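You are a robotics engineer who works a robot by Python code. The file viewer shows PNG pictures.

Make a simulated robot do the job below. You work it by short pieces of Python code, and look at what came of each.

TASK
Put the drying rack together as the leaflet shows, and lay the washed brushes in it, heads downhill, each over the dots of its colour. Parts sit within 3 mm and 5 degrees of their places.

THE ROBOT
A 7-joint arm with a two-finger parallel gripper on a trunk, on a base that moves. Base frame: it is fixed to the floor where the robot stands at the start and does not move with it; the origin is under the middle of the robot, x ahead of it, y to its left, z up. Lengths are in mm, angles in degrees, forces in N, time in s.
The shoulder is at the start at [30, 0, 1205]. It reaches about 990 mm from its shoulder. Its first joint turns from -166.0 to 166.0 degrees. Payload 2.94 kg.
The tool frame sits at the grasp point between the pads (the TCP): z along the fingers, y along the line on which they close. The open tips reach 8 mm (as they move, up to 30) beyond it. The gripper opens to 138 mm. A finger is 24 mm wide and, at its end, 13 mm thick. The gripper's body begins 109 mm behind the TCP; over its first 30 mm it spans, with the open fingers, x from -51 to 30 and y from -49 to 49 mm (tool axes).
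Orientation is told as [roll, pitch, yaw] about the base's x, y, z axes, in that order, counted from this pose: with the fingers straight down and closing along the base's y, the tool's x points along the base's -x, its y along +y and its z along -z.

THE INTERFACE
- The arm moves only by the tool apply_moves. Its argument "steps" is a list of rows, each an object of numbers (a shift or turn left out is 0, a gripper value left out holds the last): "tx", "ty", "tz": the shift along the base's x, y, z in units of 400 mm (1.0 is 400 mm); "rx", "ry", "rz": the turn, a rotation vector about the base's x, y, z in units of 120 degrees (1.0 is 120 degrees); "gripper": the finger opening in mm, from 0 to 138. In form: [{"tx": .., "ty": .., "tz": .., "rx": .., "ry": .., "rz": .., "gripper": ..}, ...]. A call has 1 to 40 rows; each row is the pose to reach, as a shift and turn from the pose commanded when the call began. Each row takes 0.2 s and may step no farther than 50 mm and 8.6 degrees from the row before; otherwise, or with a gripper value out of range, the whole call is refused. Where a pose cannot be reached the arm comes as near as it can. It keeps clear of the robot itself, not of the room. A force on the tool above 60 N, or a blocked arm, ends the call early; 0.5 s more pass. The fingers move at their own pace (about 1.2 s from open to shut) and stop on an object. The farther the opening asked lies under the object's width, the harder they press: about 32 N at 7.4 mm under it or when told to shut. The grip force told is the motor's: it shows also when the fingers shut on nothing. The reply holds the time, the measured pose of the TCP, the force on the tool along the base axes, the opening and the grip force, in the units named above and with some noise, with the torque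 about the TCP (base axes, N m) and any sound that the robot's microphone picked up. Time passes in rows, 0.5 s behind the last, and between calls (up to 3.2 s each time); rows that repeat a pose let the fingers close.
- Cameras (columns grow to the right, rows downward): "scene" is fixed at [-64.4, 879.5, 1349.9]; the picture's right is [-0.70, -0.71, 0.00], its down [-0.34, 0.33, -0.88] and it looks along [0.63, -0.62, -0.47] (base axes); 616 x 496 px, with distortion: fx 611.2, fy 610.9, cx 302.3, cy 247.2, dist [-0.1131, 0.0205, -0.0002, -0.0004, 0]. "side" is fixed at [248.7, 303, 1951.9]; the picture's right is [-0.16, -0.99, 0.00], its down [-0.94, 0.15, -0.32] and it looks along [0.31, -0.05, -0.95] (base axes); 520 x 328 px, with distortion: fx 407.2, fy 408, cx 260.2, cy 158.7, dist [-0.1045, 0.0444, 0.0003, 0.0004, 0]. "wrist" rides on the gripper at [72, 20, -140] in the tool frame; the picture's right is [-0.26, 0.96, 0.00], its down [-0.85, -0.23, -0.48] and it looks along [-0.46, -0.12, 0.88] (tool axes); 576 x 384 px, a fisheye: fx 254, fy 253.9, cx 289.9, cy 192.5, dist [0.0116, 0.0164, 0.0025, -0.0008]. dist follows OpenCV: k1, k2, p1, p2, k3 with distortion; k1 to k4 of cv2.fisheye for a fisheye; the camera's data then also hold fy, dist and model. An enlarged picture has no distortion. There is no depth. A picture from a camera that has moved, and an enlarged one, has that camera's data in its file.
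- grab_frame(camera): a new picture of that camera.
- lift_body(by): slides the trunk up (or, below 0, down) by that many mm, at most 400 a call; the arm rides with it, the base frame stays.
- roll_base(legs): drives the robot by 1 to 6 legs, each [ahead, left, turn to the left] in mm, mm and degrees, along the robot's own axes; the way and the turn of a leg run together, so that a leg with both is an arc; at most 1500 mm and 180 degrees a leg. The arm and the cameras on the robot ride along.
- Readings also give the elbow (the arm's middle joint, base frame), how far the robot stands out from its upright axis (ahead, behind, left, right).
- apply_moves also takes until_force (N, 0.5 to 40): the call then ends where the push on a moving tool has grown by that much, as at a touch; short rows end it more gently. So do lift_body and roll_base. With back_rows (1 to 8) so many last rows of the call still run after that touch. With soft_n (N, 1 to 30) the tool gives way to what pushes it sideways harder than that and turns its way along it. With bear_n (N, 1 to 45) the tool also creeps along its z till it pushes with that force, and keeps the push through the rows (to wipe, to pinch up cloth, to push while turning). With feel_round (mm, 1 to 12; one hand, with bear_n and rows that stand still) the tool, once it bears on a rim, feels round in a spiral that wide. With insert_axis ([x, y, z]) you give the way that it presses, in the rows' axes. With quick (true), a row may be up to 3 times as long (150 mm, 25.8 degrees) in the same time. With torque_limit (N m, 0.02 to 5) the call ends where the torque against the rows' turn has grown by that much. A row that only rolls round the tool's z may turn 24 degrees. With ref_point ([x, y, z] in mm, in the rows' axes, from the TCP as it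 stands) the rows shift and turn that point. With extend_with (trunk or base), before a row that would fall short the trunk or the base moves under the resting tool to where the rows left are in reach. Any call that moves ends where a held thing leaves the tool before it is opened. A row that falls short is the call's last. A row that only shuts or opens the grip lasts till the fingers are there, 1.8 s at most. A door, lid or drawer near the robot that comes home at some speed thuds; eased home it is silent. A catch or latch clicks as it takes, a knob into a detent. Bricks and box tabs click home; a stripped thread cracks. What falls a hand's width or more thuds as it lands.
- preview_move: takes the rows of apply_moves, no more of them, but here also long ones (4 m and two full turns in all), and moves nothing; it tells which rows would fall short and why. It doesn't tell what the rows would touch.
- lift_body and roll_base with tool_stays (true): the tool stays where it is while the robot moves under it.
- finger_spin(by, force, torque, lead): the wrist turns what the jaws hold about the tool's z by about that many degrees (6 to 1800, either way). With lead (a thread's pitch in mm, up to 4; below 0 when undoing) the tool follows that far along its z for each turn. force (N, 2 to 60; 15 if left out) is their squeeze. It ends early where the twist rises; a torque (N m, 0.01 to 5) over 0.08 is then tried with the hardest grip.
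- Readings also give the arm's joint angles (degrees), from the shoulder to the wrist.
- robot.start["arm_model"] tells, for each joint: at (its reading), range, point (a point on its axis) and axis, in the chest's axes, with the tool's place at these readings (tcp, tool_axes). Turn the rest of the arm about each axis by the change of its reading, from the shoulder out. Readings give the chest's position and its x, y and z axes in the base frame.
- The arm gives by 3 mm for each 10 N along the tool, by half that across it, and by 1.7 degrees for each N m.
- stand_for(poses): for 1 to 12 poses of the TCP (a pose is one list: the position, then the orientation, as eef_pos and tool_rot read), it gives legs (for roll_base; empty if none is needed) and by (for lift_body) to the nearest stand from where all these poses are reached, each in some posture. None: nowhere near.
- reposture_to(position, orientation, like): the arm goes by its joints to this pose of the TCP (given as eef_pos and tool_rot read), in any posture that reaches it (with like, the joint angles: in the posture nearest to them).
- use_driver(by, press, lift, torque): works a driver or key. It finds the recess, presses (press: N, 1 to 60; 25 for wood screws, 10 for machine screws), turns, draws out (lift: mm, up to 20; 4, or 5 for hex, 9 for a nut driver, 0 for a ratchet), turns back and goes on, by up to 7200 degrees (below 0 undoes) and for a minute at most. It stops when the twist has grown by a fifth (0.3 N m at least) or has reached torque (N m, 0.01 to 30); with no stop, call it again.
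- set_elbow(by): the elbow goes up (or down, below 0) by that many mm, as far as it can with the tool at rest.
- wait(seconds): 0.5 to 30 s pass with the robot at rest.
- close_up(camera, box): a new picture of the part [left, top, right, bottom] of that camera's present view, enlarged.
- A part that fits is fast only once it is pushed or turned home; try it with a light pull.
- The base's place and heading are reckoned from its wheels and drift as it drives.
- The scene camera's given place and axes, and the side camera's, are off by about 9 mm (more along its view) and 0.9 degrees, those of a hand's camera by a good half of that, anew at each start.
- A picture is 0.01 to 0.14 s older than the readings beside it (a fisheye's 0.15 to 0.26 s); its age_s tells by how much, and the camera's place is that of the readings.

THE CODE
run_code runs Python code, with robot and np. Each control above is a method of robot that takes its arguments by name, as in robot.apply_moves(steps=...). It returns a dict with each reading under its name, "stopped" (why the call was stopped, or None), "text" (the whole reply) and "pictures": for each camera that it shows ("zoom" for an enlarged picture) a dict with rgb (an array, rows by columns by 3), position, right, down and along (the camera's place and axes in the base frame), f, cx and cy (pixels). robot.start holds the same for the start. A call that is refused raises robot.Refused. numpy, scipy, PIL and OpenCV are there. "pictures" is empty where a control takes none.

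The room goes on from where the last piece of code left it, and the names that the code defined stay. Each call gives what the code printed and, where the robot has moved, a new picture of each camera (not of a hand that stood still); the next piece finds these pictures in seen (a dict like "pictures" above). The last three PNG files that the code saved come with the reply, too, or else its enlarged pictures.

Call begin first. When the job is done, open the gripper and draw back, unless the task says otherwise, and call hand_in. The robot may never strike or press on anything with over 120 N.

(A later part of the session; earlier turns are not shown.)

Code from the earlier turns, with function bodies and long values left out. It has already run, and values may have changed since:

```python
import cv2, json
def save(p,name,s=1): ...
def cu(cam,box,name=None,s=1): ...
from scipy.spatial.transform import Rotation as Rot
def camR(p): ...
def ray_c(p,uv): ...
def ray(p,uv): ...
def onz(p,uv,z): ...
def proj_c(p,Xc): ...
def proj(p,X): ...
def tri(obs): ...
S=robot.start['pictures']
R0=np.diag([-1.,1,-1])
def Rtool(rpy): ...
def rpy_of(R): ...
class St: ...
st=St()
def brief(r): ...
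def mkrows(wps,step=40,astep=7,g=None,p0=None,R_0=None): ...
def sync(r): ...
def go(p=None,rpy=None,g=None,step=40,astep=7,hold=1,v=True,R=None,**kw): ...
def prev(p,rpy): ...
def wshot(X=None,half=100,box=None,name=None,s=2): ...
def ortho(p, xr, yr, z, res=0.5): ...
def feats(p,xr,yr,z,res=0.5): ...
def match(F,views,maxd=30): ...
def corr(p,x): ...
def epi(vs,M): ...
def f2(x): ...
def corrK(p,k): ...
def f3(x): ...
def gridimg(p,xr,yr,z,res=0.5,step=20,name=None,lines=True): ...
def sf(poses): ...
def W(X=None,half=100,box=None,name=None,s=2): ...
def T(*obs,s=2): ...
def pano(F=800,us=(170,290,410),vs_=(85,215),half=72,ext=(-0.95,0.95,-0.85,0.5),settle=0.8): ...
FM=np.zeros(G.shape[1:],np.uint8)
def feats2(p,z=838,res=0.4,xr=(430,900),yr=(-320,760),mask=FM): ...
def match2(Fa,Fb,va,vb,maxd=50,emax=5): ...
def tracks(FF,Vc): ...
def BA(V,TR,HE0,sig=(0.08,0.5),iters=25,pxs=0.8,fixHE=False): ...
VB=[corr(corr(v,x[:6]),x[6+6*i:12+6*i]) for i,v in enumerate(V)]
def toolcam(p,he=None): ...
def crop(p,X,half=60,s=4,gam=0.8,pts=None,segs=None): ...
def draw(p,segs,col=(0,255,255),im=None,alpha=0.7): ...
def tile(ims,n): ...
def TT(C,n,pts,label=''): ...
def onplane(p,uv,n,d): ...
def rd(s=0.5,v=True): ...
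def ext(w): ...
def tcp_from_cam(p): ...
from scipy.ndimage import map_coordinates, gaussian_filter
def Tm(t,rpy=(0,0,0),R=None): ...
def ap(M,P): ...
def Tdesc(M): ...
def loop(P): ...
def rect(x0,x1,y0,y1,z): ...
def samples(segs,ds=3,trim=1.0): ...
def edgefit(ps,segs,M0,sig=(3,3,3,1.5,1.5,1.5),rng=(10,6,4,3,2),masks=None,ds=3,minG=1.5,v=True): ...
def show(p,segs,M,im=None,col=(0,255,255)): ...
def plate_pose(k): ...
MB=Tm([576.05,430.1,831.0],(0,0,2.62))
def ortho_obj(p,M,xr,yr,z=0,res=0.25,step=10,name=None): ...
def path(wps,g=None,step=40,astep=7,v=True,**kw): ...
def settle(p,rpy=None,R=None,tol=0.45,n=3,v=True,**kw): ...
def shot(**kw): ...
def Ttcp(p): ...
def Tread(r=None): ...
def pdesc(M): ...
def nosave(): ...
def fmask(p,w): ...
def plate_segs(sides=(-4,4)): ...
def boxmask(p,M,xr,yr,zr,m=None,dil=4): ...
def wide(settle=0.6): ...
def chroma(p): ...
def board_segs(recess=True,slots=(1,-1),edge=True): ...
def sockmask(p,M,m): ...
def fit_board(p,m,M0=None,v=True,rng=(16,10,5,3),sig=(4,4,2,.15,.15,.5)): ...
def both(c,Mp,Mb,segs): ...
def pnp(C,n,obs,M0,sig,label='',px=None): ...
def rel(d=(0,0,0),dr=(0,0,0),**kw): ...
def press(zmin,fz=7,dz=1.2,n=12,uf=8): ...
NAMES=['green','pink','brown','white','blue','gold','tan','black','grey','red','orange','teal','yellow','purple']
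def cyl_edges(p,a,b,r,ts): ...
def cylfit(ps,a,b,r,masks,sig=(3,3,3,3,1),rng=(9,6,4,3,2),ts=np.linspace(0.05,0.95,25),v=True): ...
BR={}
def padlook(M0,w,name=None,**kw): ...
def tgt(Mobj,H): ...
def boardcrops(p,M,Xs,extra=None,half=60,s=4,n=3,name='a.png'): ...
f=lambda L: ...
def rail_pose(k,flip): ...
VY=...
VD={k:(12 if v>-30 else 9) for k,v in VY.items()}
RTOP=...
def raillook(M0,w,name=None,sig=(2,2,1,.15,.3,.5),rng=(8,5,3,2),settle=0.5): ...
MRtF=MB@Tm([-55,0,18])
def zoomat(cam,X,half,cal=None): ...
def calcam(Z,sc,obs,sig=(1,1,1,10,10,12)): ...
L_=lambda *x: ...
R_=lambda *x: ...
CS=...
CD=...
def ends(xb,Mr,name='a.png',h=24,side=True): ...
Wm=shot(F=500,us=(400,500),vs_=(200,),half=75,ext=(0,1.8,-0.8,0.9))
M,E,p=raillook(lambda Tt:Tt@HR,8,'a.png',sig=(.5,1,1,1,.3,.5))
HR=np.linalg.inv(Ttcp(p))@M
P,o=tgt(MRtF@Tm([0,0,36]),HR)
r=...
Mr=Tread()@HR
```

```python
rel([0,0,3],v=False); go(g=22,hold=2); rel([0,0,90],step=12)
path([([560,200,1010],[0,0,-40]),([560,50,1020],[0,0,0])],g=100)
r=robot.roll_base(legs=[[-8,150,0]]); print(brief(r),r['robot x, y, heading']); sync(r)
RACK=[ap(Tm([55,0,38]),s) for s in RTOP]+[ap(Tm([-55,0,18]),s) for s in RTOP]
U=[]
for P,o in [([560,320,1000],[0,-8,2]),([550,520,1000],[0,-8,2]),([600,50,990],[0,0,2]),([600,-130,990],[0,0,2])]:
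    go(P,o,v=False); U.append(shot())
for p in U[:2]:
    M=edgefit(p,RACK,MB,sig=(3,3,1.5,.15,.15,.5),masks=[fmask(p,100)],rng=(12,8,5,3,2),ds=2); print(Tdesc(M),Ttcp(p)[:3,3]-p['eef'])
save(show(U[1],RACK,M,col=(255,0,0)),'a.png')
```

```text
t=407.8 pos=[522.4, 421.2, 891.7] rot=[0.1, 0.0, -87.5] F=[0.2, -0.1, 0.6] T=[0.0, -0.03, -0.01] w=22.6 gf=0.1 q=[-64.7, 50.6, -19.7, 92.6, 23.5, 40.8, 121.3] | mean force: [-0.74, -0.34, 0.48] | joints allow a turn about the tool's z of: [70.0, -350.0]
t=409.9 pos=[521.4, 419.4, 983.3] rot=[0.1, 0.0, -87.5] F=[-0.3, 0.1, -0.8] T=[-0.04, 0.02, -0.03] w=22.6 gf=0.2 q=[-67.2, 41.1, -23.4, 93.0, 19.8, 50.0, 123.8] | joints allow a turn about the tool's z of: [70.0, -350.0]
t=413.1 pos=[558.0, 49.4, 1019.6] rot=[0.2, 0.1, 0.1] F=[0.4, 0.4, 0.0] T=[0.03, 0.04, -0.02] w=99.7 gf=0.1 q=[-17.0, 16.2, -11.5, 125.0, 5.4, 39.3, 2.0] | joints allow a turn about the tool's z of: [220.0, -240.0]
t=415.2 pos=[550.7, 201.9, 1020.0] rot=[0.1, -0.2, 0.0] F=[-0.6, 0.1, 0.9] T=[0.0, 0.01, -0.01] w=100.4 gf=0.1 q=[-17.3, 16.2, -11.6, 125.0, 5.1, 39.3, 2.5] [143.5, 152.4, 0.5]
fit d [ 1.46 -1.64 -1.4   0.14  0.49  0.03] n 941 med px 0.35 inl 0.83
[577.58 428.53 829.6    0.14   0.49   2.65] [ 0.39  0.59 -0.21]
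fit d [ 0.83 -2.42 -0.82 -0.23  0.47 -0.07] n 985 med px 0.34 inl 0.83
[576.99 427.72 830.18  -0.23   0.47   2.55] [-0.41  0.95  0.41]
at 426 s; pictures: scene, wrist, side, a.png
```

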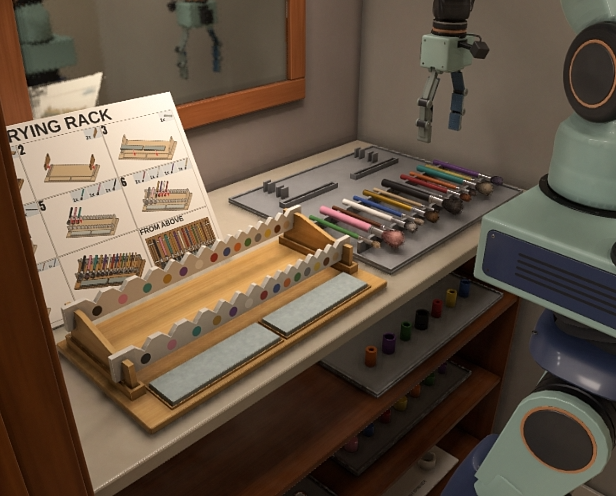

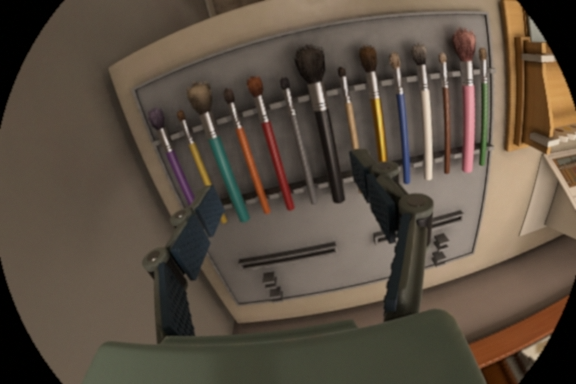

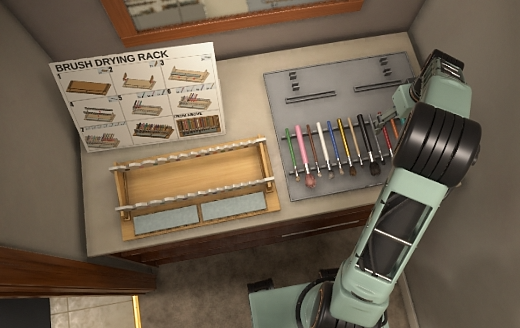

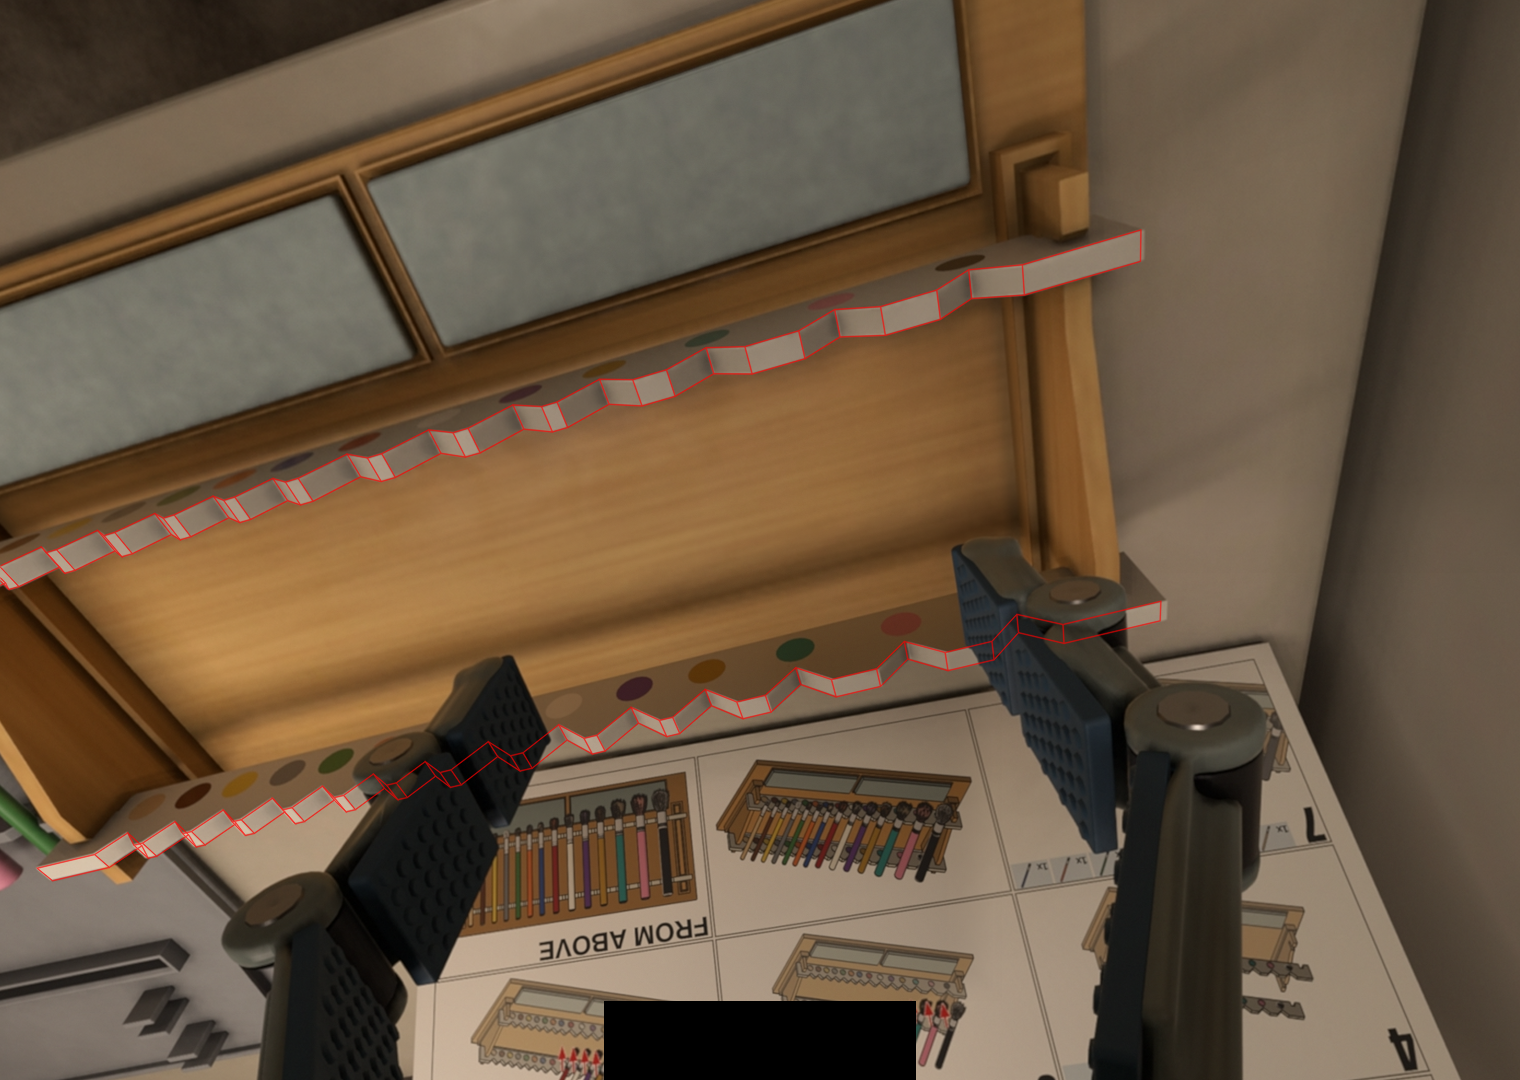

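```python
for p in U[:2]:
    Mx=Tm([577.2,428.1,830.3],(0,0,2.6))
    out=[Tdesc(np.linalg.inv(Mx)@edgefit(p,RTOP,Mx@Tm(t),sig=(2,2,1.5,.15,.05,.3),masks=[fmask(p,100)],rng=(8,5,3,2),ds=2,v=False)) for t in ([55,0,38],[-55,0,18])]
    print(out)
def joint(p,a,b,r,s0,span=7,dbg=False):
    """a: head side, b: handle end. Returns distance from b (towards the head) at which the handle colour ends"""
    d=(a-b)/np.linalg.norm(a-b); o=np.array(p['position']); w=(o-b)-d*((o-b)@d); w/=np.linalg.norm(w); n=np.cross(d,w)
    ss=np.arange(s0-span-6,s0+span+1,0.1); im=np.sqrt(p['rgb'].astype(np.float32))*16; prof=[]
    for th in np.radians(np.linspace(-50,50,11)):
        u=proj(p,b+np.outer(ss,d)+r*(np.cos(th)*w+np.sin(th)*n))
        prof.append(np.stack([map_coordinates(im[...,c],[u[:,1],u[:,0]],order=1,mode='nearest') for c in range(3)],-1))
    prof=gaussian_filter(np.array(prof),(0,1.5,0))
    g=np.linalg.norm(prof[:,10:]-prof[:,:-10],axis=2).mean(0); s2=ss[5:-5]
    base=np.median(g[:40]); thr=max(base*2.5,base+0.3*(g.max()-base))
    pk=[i for i in range(45,len(g)-3) if g[i]>thr and g[i]>=g[i-3:i+4].max()]
    if not pk: return None
    return s2[pk[0]]
DIA=dict(green=8.5,pink=15.9,brown=7.6,white=11.0,blue=8.8,gold=11.4,tan=7.7,black=16.0,grey=8.0,red=10.3,orange=8.7,teal=13.9,yellow=8.0,purple=11.2)
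TY=1.74; ux=np.array([np.cos(np.radians(TY)),np.sin(np.radians(TY)),0]); uy=np.array([-ux[1],ux[0],0])
for i,nm in enumerate(NAMES):
    e=np.array([689,46.55,0])+uy*(3-i)*31.9; e[2]=837.2+DIA[nm]*0.707; BR[nm]=dict(a=e-ux*118,b=e,r=DIA[nm]/2)
    js=[]
    for k in (0,1,2,6):
        u=proj(VB[k],e-ux*120)[0]
        if 30<u[0]<1490 and 30<u[1]<1000 and not FM[int(u[1]),int(u[0])]: js.append(joint(VB[k],BR[nm]['a'],e,DIA[nm]/2,120))
    p=U[2] if i<7 else U[3]
    a,b,r,n,inl=cylfit([p],BR[nm]['a'],e,DIA[nm]/2,[fmask(p,100)],sig=(3,.3,3,.3,.1))
    print(nm,np.array(js,float),'| now',np.round(joint(p,a,b,r,120) or 0,1),'dy',((a-BR[nm]['a'])@uy).round(1),((b-e)@uy).round(1),n,round(inl,2))
nosave()
```

```text
[array([54.78,  0.8 , 38.23,  0.08, -0.  ,  0.03]), array([-54.23,   0.14,  18.16,   0.05,  -0.  ,   0.02])]
[array([54.33,  0.47, 38.6 , -0.11, -0.  , -0.05]), array([-54.79,  -0.28,  18.42,  -0.17,  -0.  ,  -0.03])]
green [119.5 119.8 119.4] | now 119.5 dy -2.0 -2.1 25 1.0
pink [119.6 120.1 119.6 119. ] | now 119.6 dy -2.1 -2.2 50 1.0
brown [119.4 119.7 119.4 119.1] | now 119.5 dy -2.0 -2.2 50 1.0
white [119.5 119.8 119.6 119.2] | now 119.7 dy -2.1 -2.2 50 1.0
blue [119.3 119.7 119.4 119.1] | now 119.6 dy -2.2 -2.4 50 1.0
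gold [119.3 119.5 119.4 119.3] | now 119.6 dy -2.4 -2.5 50 1.0
tan [119.4 119.8 119.5 119.1] | now 119.9 dy -2.1 -2.4 38 1.0
black [119.2 119.4 119.3 119.2] | now 119.1 dy -3.2 -3.7 50 1.0
grey [119.3 119.6 119.5 119.2] | now 119.1 dy 0.8 -4.6 37 0.46
red [119.2 119.6 119.4 119.2] | now 119.6 dy 1.6 -4.9 38 0.37
orange [119.2 119.5 119.1] | now 120.9 dy -3.5 -3.7 50 1.0
teal [119.1 119.5 119.4 119.2] | now 119.4 dy -3.6 -3.8 50 0.94
yellow [119.8 119.6 119.1] | now 119.7 dy -3.6 -3.8 25 1.0
purple [119.6 119.5 119.1] | now 119.8 dy 1.3 0.3 27 0.74
at 426 s; pictures: a.png
```

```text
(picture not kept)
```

```python
MK=Tm([577.2,428.4,830.6],(0,0,2.6))
RACK=[ap(Tm([54.55,0.35,38]),s) for s in RTOP]+[ap(Tm([-54.55,-0.35,18]),s) for s in RTOP]
SL=np.degrees(np.arctan2(20,109.5))
MBR={}
for i,nm in enumerate(NAMES):
    e=np.array([689,46.55,0])+uy*((3-i)*31.9-2.7)-ux*119.5; e[2]=837.2+DIA[nm]*0.707; MBR[nm]=Tm(e,(0,0,TY))
def seat(nm):
    r=DIA[nm]/2; x=-38.4; return Tm([x,VY[nm],18+36-VD[nm]+1.426*r+(x+58.6)*np.tan(np.radians(SL))],(0,-SL,0))
ROLL=dict(black=0,pink=0,teal=0,gold=0,purple=8,white=0,red=0,blue=20,orange=22,green=22,grey=22,yellow=22,brown=22,tan=22)
def depth(nm): return 6 if DIA[nm]>13 else 4.5 if DIA[nm]>10 else 3.6
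GX=38
def gpose(nm,back=0):
    """tool pose in the brush frame"""
    return Tm([GX,0,0],(-ROLL[nm],0,0))@Tm([0,0,ext(DIA[nm])-depth(nm)+back],R=R0)
def goT(T_,**kw): return go(T_[:3,3],R=T_[:3,:3],**kw)
def Tcmd(): return Tm(st.p,R=st.R)
def near(settle=0.5): return shot(us=(225,355),vs_=(75,195),ext=(-0.95,0.95,-0.95,0.5),settle=settle)
def lateral(p,a,b,r,m,span=4.0):
    d=(b-a)/np.linalg.norm(b-a); e1=np.cross([0,0,1],d); e1/=np.linalg.norm(e1)
    im=gaussian_filter(np.sqrt(p['rgb'].astype(np.float32))*16,(1,1,0)); ts=np.linspace(.03,.97,40); best=[]
    offs=np.arange(-span,span+.01,.2)
    def smp(u): return np.stack([map_coordinates(im[...,c],[u[:,1],u[:,0]],order=1,mode='nearest') for c in range(3)],-1)
    for o in offs:
        ui=proj(p,cyl_edges(p,a+e1*o,b+e1*o,r-.5,ts)[0]); uo=proj(p,cyl_edges(p,a+e1*o,b+e1*o,r+.5,ts)[0])
        k=np.clip(uo.astype(int),0,[m.shape[1]-1,m.shape[0]-1]); ok=(m[k[:,1],k[:,0]]==0)&p['valid'][k[:,1],k[:,0]]
        dd=smp(ui)-smp(uo); g=np.linalg.norm(dd-0.6*dd.mean(1,keepdims=True),axis=1); n=len(ts)
        s1=np.median(g[:n][ok[:n]]) if ok[:n].sum()>2 else 0; s2=np.median(g[n:][ok[n:]]) if ok[n:].sum()>2 else 0
        best.append(np.sqrt(s1*s2)*np.exp(-.5*(o/4)**2))
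    return e1*offs[np.argmax(best)]
def brushfit(p,nm,M0,m,span=4.0,sig=(1.2,.5,1.2,.5,.15),x1=117):
    r=DIA[nm]/2; a=ap(M0,[1.5,0,0]); b=ap(M0,[x1,0,0])
    if span:
        o=lateral(p,a,b,r,m,span); a=a+o;b=b+o
    a,b,r2,n,inl=cylfit([p],a,b,r,[m],sig=sig,rng=(5,4,3,2),ts=np.linspace(.02,.98,50))
    s=joint(p,a,b,r,x1); d=(b-a)/np.linalg.norm(b-a)
    ok=s is not None
    J=b-d*(s if ok else x1); y=np.cross(M0[:3,2],d); y/=np.linalg.norm(y)
    return Tm(J,R=np.c_[d,y,np.cross(d,y)]),dict(n=n,inl=round(inl,2),D=round(2*r2,1),joint=ok)
def bsegs(p,nm,M):
    r=DIA[nm]/2; a=ap(M,[0,0,0]); b=ap(M,[119.5,0,0]); P,_=cyl_edges(p,a,b,r,np.array([0,1.]))
    th=np.linspace(-1.7,1.7,10); ring=ap(M,np.c_[0*th,r*np.sin(th),r*np.cos(th)])
    return [P[:2],P[2:]]+[ring[i:i+2] for i in range(9)]
def bview(p,nm,M,half=190,s=1.25,extra=None):
    c=crop(p,ap(M,[10,0,0]),half,s,0.7); im=draw(c,bsegs(c,nm,M))
    if extra is not None: im=show(c,RACK,extra,im,(255,0,0))
    return im
def relerr(M,Tt,want):
    """move (world) that takes the tool from where it is seen to where it is wanted"""
    Tw=M@want; return Tw[:3,3]-Tt[:3,3],np.degrees(Rot.from_matrix(Tw[:3,:3]@Tt[:3,:3].T).as_rotvec())
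def approach(nm):
    w=DIA[nm]+(7 if DIA[nm]>10 else 9); M=MBR[nm]; T_=M@gpose(nm,22); hi=T_[:3,3]+T_[:3,:3]@[0,0,-45]; o=rpy_of(T_[:3,:3])
    wps=[]
    if st.p[1]>190: wps.append(([st.p[0],st.p[1],max(st.p[2],975)],rpy_of(st.R))); wps.append(([600,max(hi[1],140),985],o))
    wps+=[([hi[0],hi[1],max(hi[2],965)],o),(hi,o)]
    r=path(wps,g=w,step=35,v=False); assert not r['stopped']
    r=goT(T_,step=10,v=False); assert not r['stopped']
    p=near(0.7); M,inf=brushfit(p,nm,M,fmask(p,w)); d,dr=relerr(M,Ttcp(p),gpose(nm)); print(nm,'hover: vs map',Tdesc(np.linalg.inv(MBR[nm])@M),inf,'move',d,dr)
    ims=[bview(p,nm,M)]
    assert inf['joint'] and inf['inl']>0.7 and np.abs(Tdesc(np.linalg.inv(MBR[nm])@M)[:3]).max()<4
    r=rel(d,np.clip(dr,-.6,.6)*0.7,step=3,until_force=3,v=False); assert not r['stopped'],brief(r)
    p=near(); M,inf=brushfit(p,nm,M,fmask(p,w),2.5); Tt=Ttcp(p); d,dr=relerr(M,Tt,gpose(nm)); print('  down:',inf,'left over',d,dr)
    if abs(d[1])>1.0 or abs(d[2])>1.3:
        r=rel([0,d[1]*.8,d[2]*.6],step=2,until_force=3,v=False)
        p=near(); M,inf=brushfit(p,nm,M,fmask(p,w),2.5); Tt=Ttcp(p); d,dr=relerr(M,Tt,gpose(nm)); print('  trim:',inf,'left over',d,dr)
    ims.append(bview(p,nm,M)); st.H=np.linalg.inv(Tt)@M; st.ims=ims; st.Mt=M
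    return d
d=approach('black')
z=zoomat('scene',ap(MBR['black'],[30,0,10]),45,CS)
save(tile(st.ims,2),'a.png'); save(z,'b.png')
```

```text
black hover: vs map [-0.7   0.95  0.01  0.    0.01  0.04] {'n': 51, 'inl': 0.96, 'D': np.float64(16.0), 'joint': True} move [  0.29   2.21 -21.46] [ 0.24 -0.29 -0.02]
  down: {'n': 55, 'inl': 0.91, 'D': np.float64(15.9), 'joint': True} left over [-0.6  -1.31  0.14] [-0.19  0.19 -0.29]
  trim: {'n': 63, 'inl': 0.9, 'D': np.float64(16.0), 'joint': True} left over [-0.53  0.08 -0.26] [-0.15  0.11 -0.26]
at 433 s; pictures: scene, wrist, side, a.png, b.png
```

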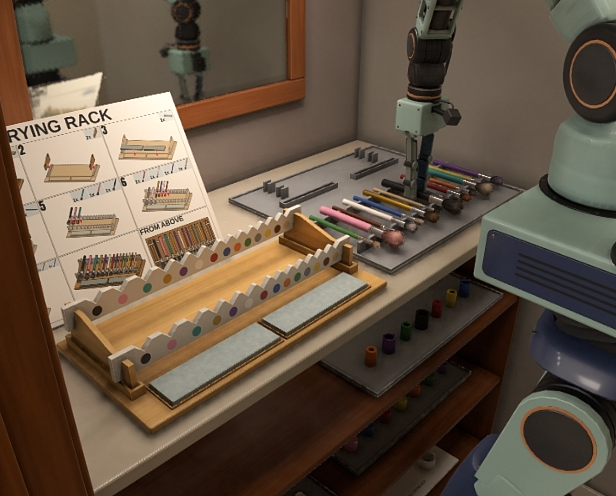

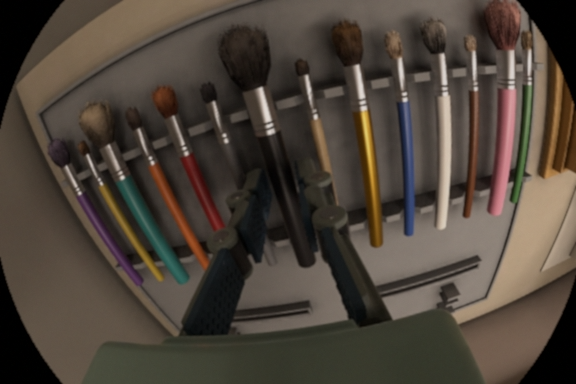

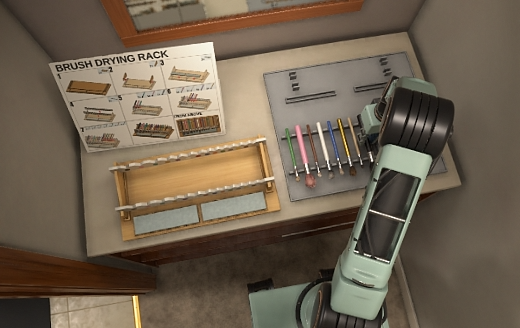

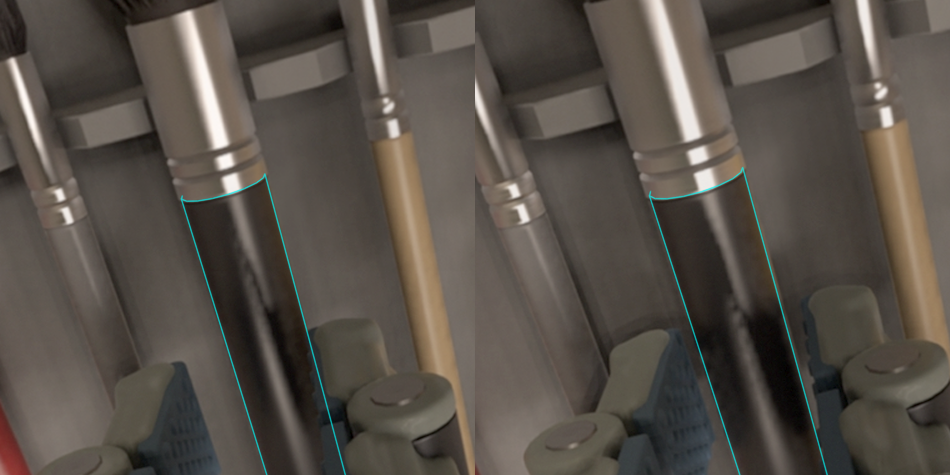

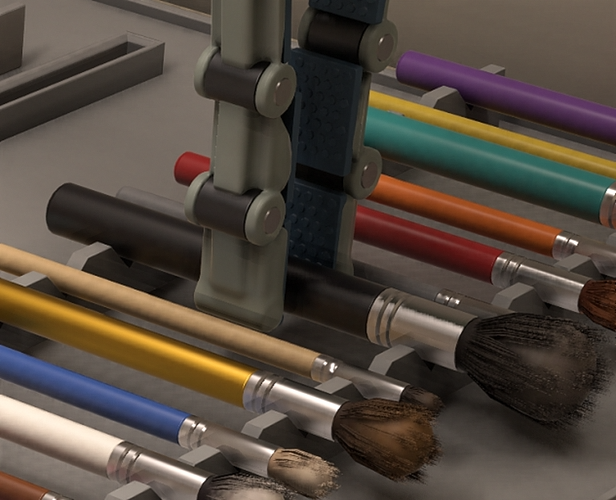

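```python
placed={}
def bmask(p,M,nm,m):
    r=DIA[nm]/2+1; m=boxmask(p,M,(-31,121),(-r,r),(-r*.7,r*.7),m,2); h=r*2
    return boxmask(p,M,(-40-4.2*r,-30),(-h,h),(-h*.7,h*.7),m,2)
def grip(nm):
    r=go(g=max(DIA[nm]-5,0),hold=3,v=False); w=r['grip_width']; print('grip',w,r['gripper_force']); assert abs(w-DIA[nm])<2.5 and r['gripper_force']>8
    r=rel([0,0,12],step=3,until_force=4,v=False); assert not r['stopped']
    r=rel([0,0,30],step=10,v=False)
    p=near(); Tt=Ttcp(p); H0=st.H.copy(); H0[1,3]=0
    M,inf=brushfit(p,nm,Tt@H0,fmask(p,w),0,sig=(.5,.4,.5,.4,.15)); H=np.linalg.inv(Tt)@M
    print('  in hand: change',Tdesc(np.linalg.inv(st.H)@H),inf,'w',st.last['grip_width']); st.ims.append(bview(p,nm,M))
    assert inf['joint'] and abs(Tdesc(np.linalg.inv(st.H)@H)[0])<2.5
    st.H=H; st.w=w
def racklook(nm,held=True,w=None,settle=0.5,rng=(10,6,4,3,2)):
    p=near(settle); Tt=Ttcp(p); m=fmask(p,st.w if w is None else w)
    for k in placed: m=bmask(p,MK@seat(k),k,m)
    m=bmask(p,Tt@st.H if held else MK@seat(nm),nm,m)
    segs=[s for s in RACK if abs(s[:,1].mean()-VY[nm])<170]
    M=edgefit(p,segs,MK,sig=(2,2,1.2,.12,.12,.25),masks=[m],rng=rng,ds=1.5,v=False)
    off=ap(M,[0,VY[nm],55])-ap(MK,[0,VY[nm],55])
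    return p,Tt,M,off
def HT(nm):
    """brush pose in the tool with the nominal roll"""
    H=st.H.copy(); Hn=np.linalg.inv(gpose(nm)); x=H[:3,0]; y=np.cross(Hn[:3,2],x); y/=np.linalg.norm(y); H[:3,:3]=np.c_[x,y,np.cross(x,y)]; return H
def want(nm,h): return Tm([0,0,h])@seat(nm)@np.linalg.inv(HT(nm))
def berr(nm,Mk,Mb_):
    """grip-point error and angles of the brush against its seat, in rack axes"""
    A=np.linalg.inv(Mk)@Mb_; B=seat(nm); e=ap(A,[GX,0,0])-ap(B,[GX,0,0]); return e,Tdesc(np.linalg.inv(B)@A)[4:]
def carry(nm):
    T_=MK@want(nm,20); o=rpy_of(T_[:3,:3]); P=T_[:3,3]; o0=rpy_of(st.R)
    r=path([([st.p[0],max(st.p[1],-235),985],o0),([585,200,1000],o),([P[0],P[1],1000],o),(P+[0,0,25],o)],step=35,v=False); assert not r['stopped']
    r=goT(T_,step=8,v=False); assert not r['stopped']
    p,Tt,M,off=racklook(nm,settle=0.8); e,a=berr(nm,M,Tt@st.H); print('  over rack: map off',off,'err',e,a); assert np.abs(off).max()<4
    st.ims.append(bview(p,nm,Tt@st.H,330,0.72,M)); st.e=(e,a)
grip('black'); carry('black')
z=zoomat('scene',ap(MK@seat('black'),[30,0,10]),65,CS)
save(tile([cv2.resize(i,(475,475)) for i in st.ims[2:]],2),'a.png',1.3); save(z,'b.png')
```

```text
grip 16.6 19.5
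  in hand: change [ 0.1  -0.31  0.08  0.    0.04  0.13] {'n': 28, 'inl': 0.93, 'D': np.float64(16.4), 'joint': True} w 16.6
  over rack: map off [ 0.68 -0.69 -0.94] err [-1.31 -0.99 19.6 ] [ 0.22 -0.06]
at 445 s; pictures: scene, wrist, side, a.png, b.png
```

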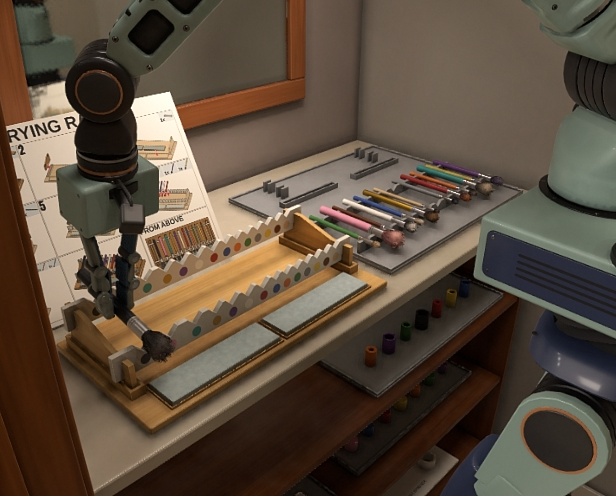

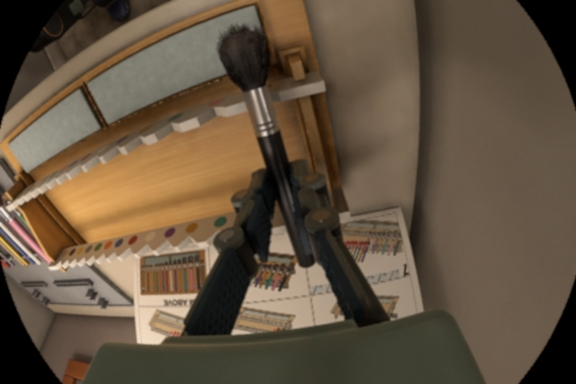

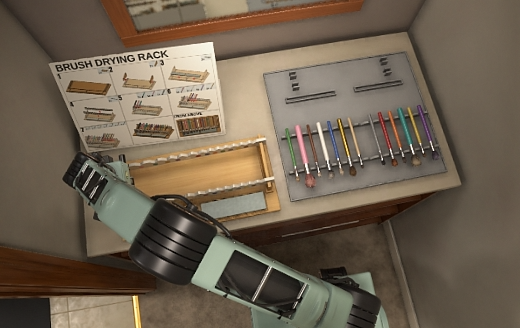

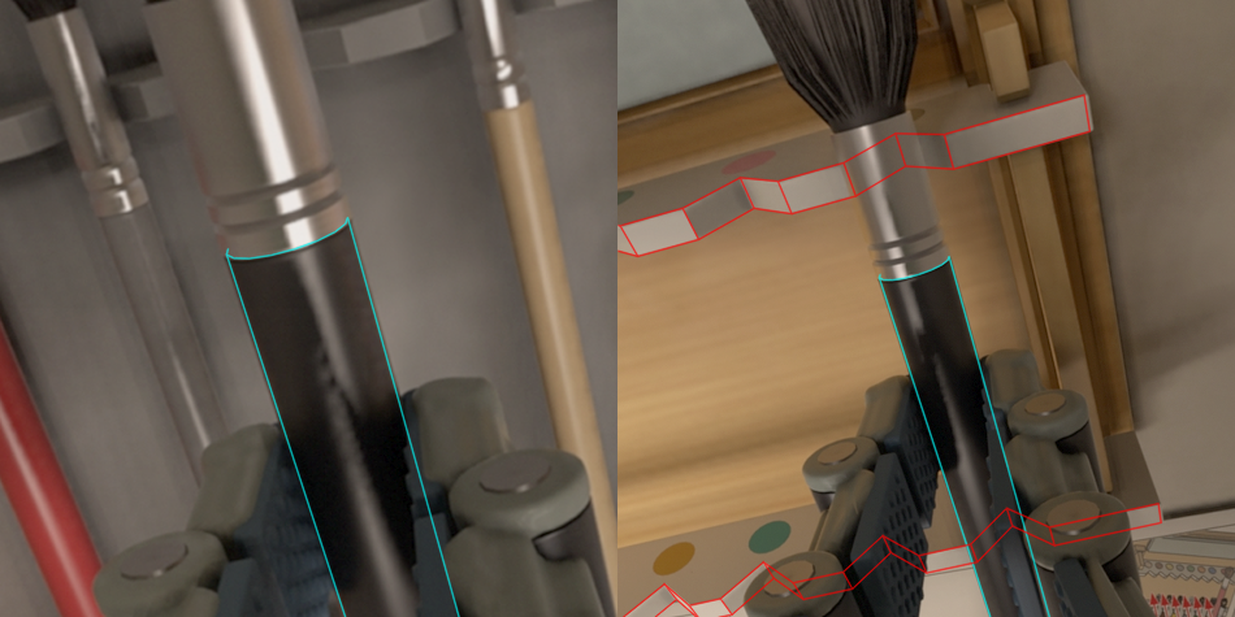

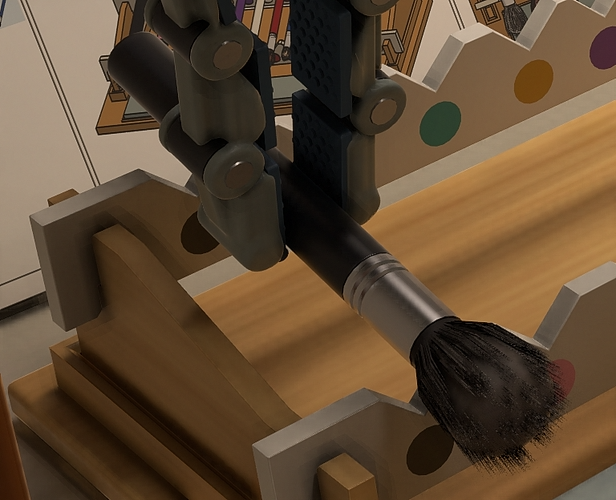

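```python
def lower(nm,h=1.2):
    e,a=st.e
    for hh in (5.0,h,h,h):
        d=MK[:3,:3]@(np.array([0,0,hh])-e)
        if hh==h and abs(e[2]-h)<1.0 and abs(e[0])<0.8 and abs(e[1])<0.9: break
        if np.abs(d).max()<2.5: d*=0.8
        dr=MK[:3,:3]@np.array([0,-a[0],-a[1]]) if np.abs(a).max()>0.35 else np.zeros(3)
        r=rel(d,np.clip(dr,-1,1)*0.7,step=2.5,until_force=2.5,v=False)
        if r['stopped']: print('  touched',r['contact_force'])
        p,Tt,M,off=racklook(nm,rng=(8,5,3,2)); e,a=berr(nm,M,Tt@st.H); print('  at',hh,'off',off,'err',e,a,'F',st.last.get('mean force'))
    st.e=(e,a); assert abs(e[0])<1.8 and abs(e[1])<2 and e[2]<h+2.5
def release(nm,extra=4.0):
    w=st.w+extra; r=go(g=w,hold=2,v=False)
    up=-st.R[:,2]; r=rel(up*12,step=2.5,v=False); r=rel(up*20,step=10,v=False,g=w+14)
    p,Tt,Mk,off=racklook(nm,False,w+14)
    M,inf=brushfit(p,nm,Mk@seat(nm),fmask(p,w+14),3,sig=(1,.3,1,.3,.15)); e,a=berr(nm,Mk,M)
    print(nm,'PLACED err',e,a,inf); placed[nm]=e; st.ims.append(bview(p,nm,M,330,0.72,Mk))
    r=rel(up*30,step=15,v=False)
def summary(nm,half=60):
    z=zoomat('scene',ap(MK@seat(nm),[30,0,0]),half,CS)
    save(np.hstack([cv2.resize(i,(400,400)) for i in (st.ims[1],st.ims[-1])]+[cv2.resize(z['rgb'],(493,400))]),'a.png')
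DIA['black']=16.3
lower('black'); release('black'); summary('black')
```

```text
at 5.0 off [ 1.48 -0.34  0.11] err [1.43 0.09 5.09] [ 0.23 -0.05] F [0.37, -0.09, -0.18]
  at 1.2 off [ 0.24 -0.53 -1.13] err [-0.21  0.26  1.23] [ 0.32 -0.03] F [-0.09, -0.2, -0.07]
black PLACED err [ 0.29 -0.08  0.06] [0.01 0.27] {'n': 86, 'inl': 0.97, 'D': np.float64(16.4), 'joint': True}
at 453 s; pictures: scene, wrist, side, a.png
```

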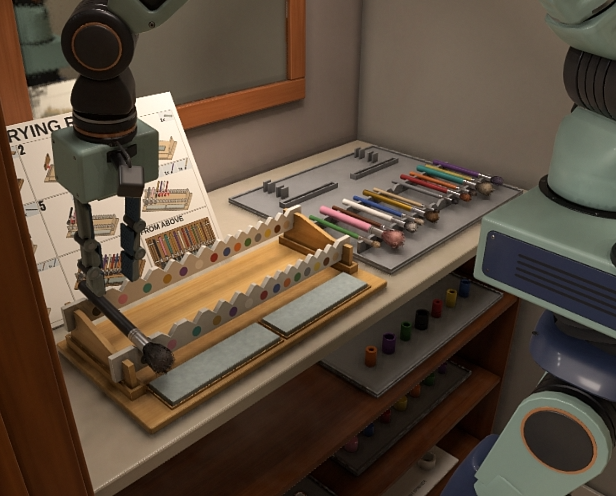

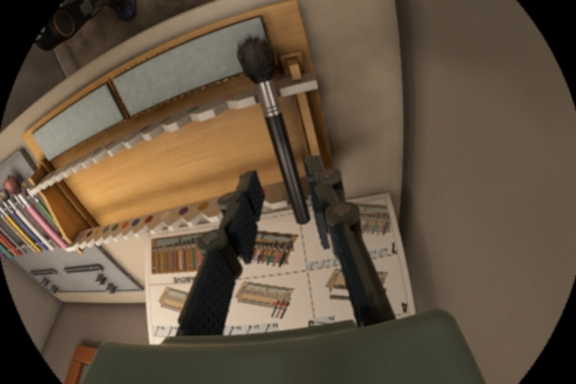

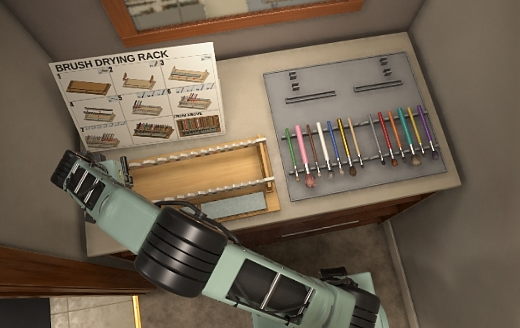

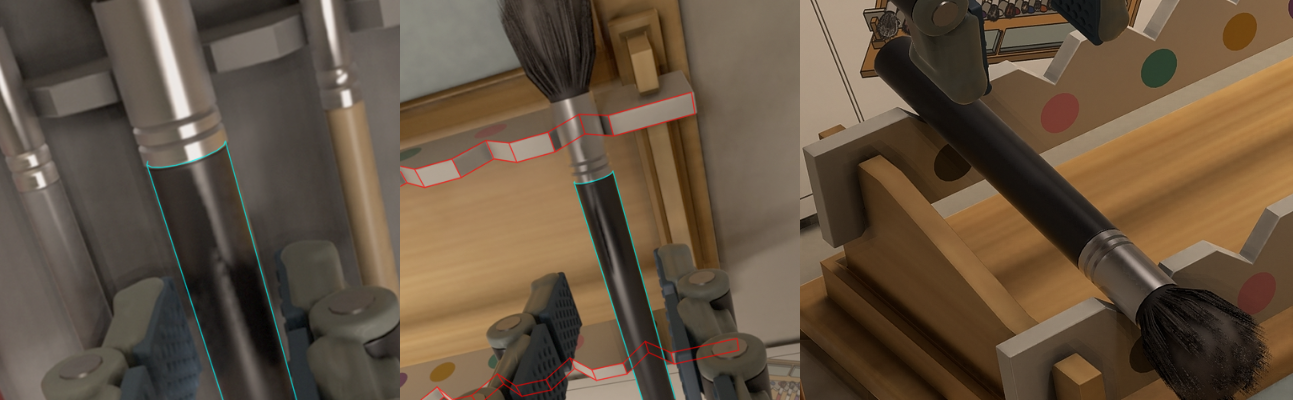

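```python
def do(nm,h=1.2,extra=4.0):
    d=approach(nm); assert abs(d[1])<1.8 and abs(d[2])<2
    grip(nm); carry(nm); lower(nm,h); release(nm,extra); summary(nm)
do('pink')
```

```text
pink hover: vs map [-0.2   1.14  0.01  0.    0.   -0.03] {'n': 53, 'inl': 1.0, 'D': np.float64(15.9), 'joint': True} move [ -0.13   1.74 -22.71] [ 0.06 -0.21 -0.02]
  down: {'n': 59, 'inl': 0.98, 'D': np.float64(15.9), 'joint': True} left over [0.21 1.26 1.88] [ 0.01 -0.1  -0.  ]
  trim: {'n': 60, 'inl': 1.0, 'D': np.float64(15.9), 'joint': True} left over [-0.8   0.7   0.66] [-0.   -0.17  0.03]
grip 16.1 16.2
  in hand: change [ 0.2  -0.63 -0.03  0.   -0.02 -0.09] {'n': 27, 'inl': 1.0, 'D': np.float64(15.7), 'joint': True} w 16.1
  over rack: map off [-0.34 -0.29 -0.58] err [ 0.11 -0.94 19.86] [0.12 0.12]
  at 5.0 off [ 0.17 -0.04  0.3 ] err [0.02 0.46 6.49] [0.11 0.1 ] F [0.27, -0.02, -0.34]
  touched [0.2, -0.2, 0.6]
  at 1.2 off [ 0.29 -1.35  0.28] err [-0.59  0.17  1.43] [0.11 0.13] F [-0.21, 0.1, 0.39]
pink PLACED err [ 0.2  -0.18  0.02] [-0.01  0.21] {'n': 89, 'inl': 0.94, 'D': np.float64(15.7), 'joint': True}
at 481 s; pictures: scene, wrist, side, a.png
```

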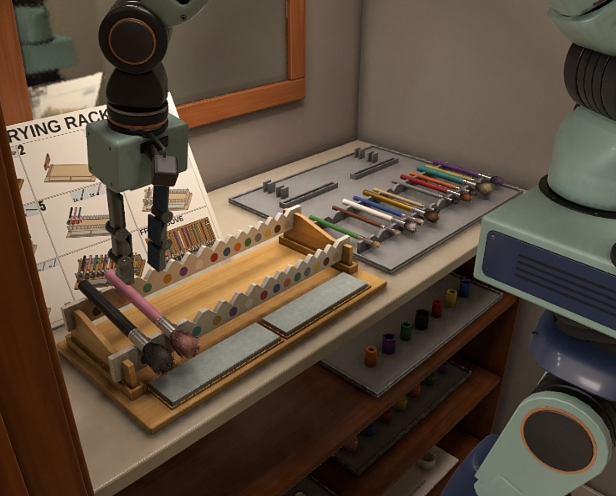

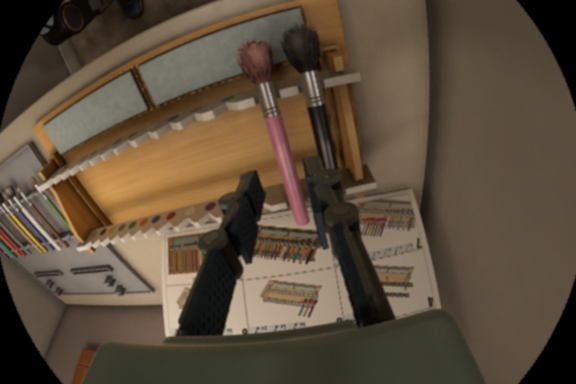

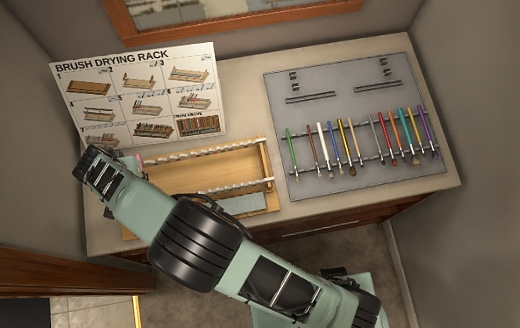

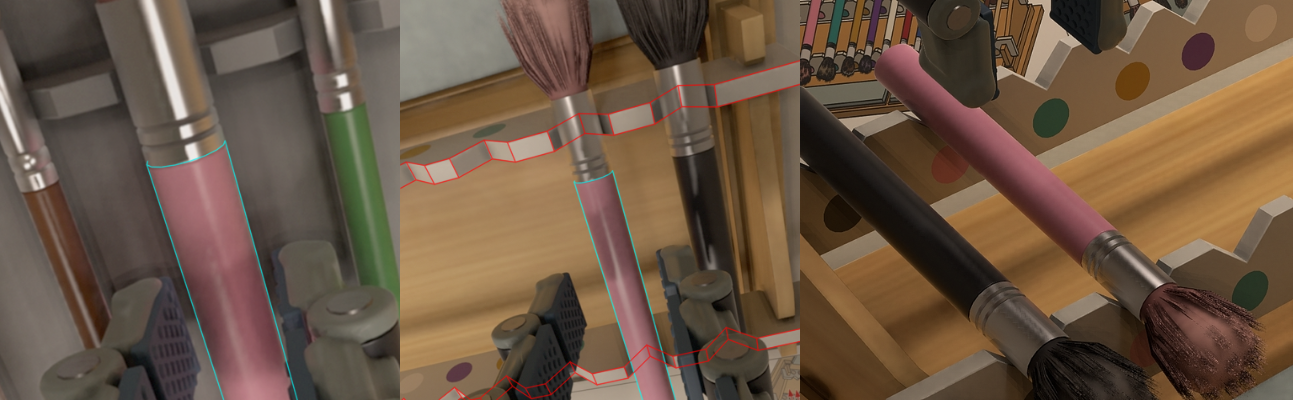

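```python
sc=corr(S['scene'],CS)
def vplane(p,uv):
    d=ray(p,uv)[0]; n=np.array([-d[1],d[0]]); return n,n@np.array(p['position'])[:2]
for a,b in (((610,850),(357,130)),((420,633),(361,40))):
    n1,c1=vplane(Wm,a); n2,c2=vplane(sc,b); print('room corner',np.linalg.solve([n1,n2],[c1,c2]))
print('counter right edge',onz(corr(S['side'],CD),(461,184),820),onz(corr(S['side'],CD),(407,32),820))
do('teal')
```

```text
room corner [ 996.46 -339.52]
room corner [ 989.47 -333.73]
counter right edge [ 440.73 -343.12  820.  ] [ 971.82 -321.81  820.  ]
teal hover: vs map [ 0.4  -0.32  0.04 -0.    0.02  0.14] {'n': 46, 'inl': 0.96, 'D': np.float64(14.0), 'joint': True} move [  1.27   1.74 -21.59] [-0.08  0.29  0.17]
  down: {'n': 51, 'inl': 0.84, 'D': np.float64(14.3), 'joint': True} left over [-1.29 -1.91 -0.95] [ 0.35  0.01 -0.22]
  trim: {'n': 59, 'inl': 0.93, 'D': np.float64(14.4), 'joint': True} left over [-1.37 -0.38  0.17] [ 0.22  0.04 -0.29]
grip 14.9 19.3
  in hand: change [-0.4  -0.31  0.1   0.    0.05  0.24] {'n': 25, 'inl': 1.0, 'D': np.float64(14.4), 'joint': True} w 14.9
  over rack: map off [ 1.03 -0.82  0.  ] err [ 0.9   0.64 20.68] [0.1  0.05]
  at 5.0 off [-0.25 -0.98 -0.27] err [-1.16 -0.72  3.54] [0.1  0.03] F [-0.03, 0.12, -0.74]
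  at 1.2 off [ 0.92 -1.05 -0.53] err [ 0.29 -1.2   2.15] [0.1  0.04] F [0.0, 0.01, -0.18]
  at 1.2 off [ 0.63  0.3  -0.56] err [-0.32  0.96  2.  ] [0.13 0.06] F [-0.5, -0.05, 0.0]
  at 1.2 off [ 1.28 -0.29 -0.68] err [-0.34 -0.45  0.99] [0.09 0.04] F [0.19, 0.12, -0.16]
teal PLACED err [-0.79 -0.13 -0.13] [-0.   0.1] {'n': 87, 'inl': 0.99, 'D': np.float64(14.4), 'joint': True}
at 515 s; pictures: scene, wrist, side, a.png
```

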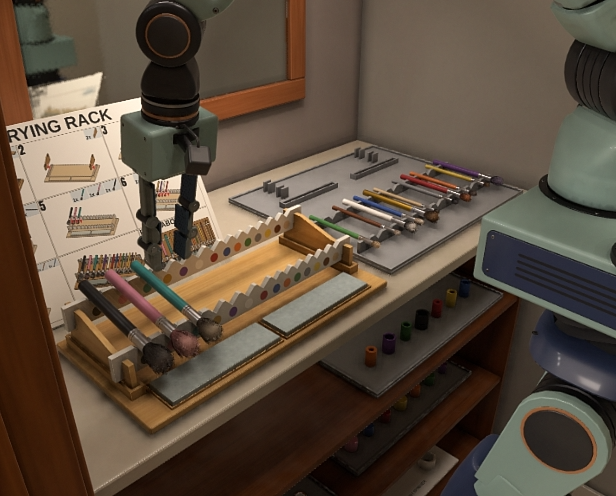

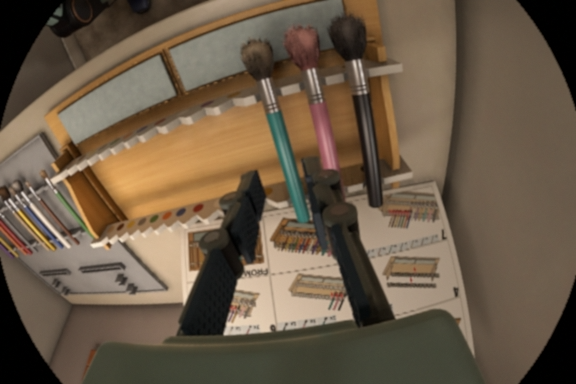

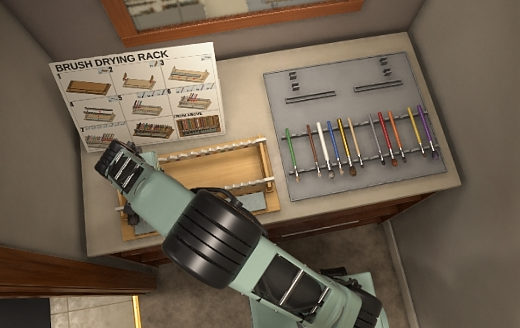

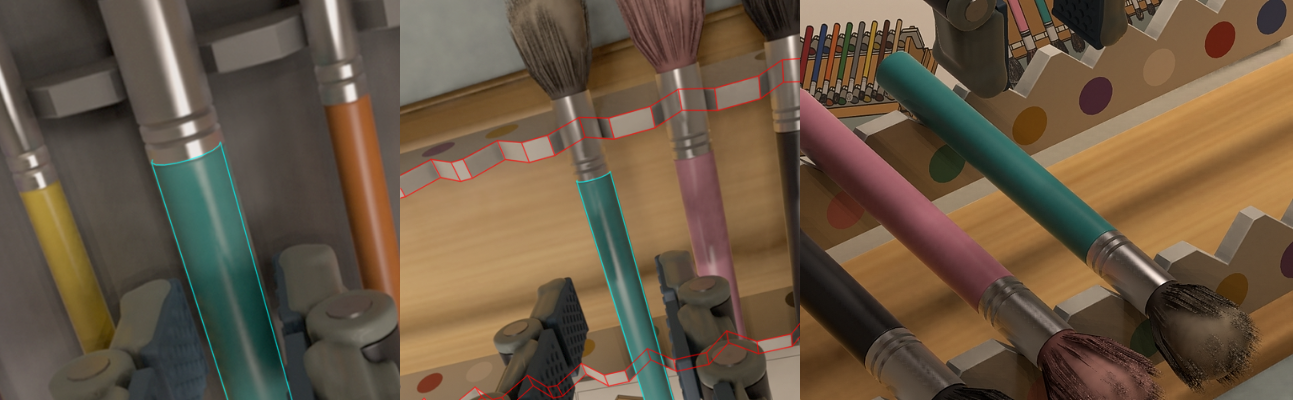

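```python
DIA['teal']=14.5
do('gold')
```

```text
gold hover: vs map [-0.2   0.09  0.02 -0.    0.01 -0.14] {'n': 43, 'inl': 1.0, 'D': np.float64(11.6), 'joint': True} move [ -0.3    1.04 -23.95] [ 0.07  0.31 -0.24]
  down: {'n': 45, 'inl': 0.91, 'D': np.float64(11.5), 'joint': True} left over [-0.14 -0.09  1.35] [-0.05 -0.19 -0.  ]
  trim: {'n': 45, 'inl': 0.96, 'D': np.float64(11.5), 'joint': True} left over [-0.23 -0.1   1.36] [-0.04 -0.17  0.01]
grip 12.4 21.1
  in hand: change [ 0.8  -0.12  0.06  0.    0.03  0.13] {'n': 19, 'inl': 1.0, 'D': np.float64(11.7), 'joint': True} w 12.4
  over rack: map off [ 0.04 -1.08 -0.18] err [ 0.43 -0.36 19.72] [-0.07  0.  ]
  at 5.0 off [ 0.91 -0.36  0.37] err [-0.91  0.1   5.46] [-0.05 -0.  ] F [0.09, -0.07, -0.13]
  touched [-0.2, 0.2, 0.2]
  at 1.2 off [-0.04 -0.58 -0.89] err [-0.38  0.34  2.11] [-0.04  0.01] F [0.09, 0.2, 0.21]
gold PLACED err [-0.   -0.1   0.02] [0.01 0.22] {'n': 86, 'inl': 0.97, 'D': np.float64(11.8), 'joint': True}
at 545 s; pictures: scene, wrist, side, a.png
```

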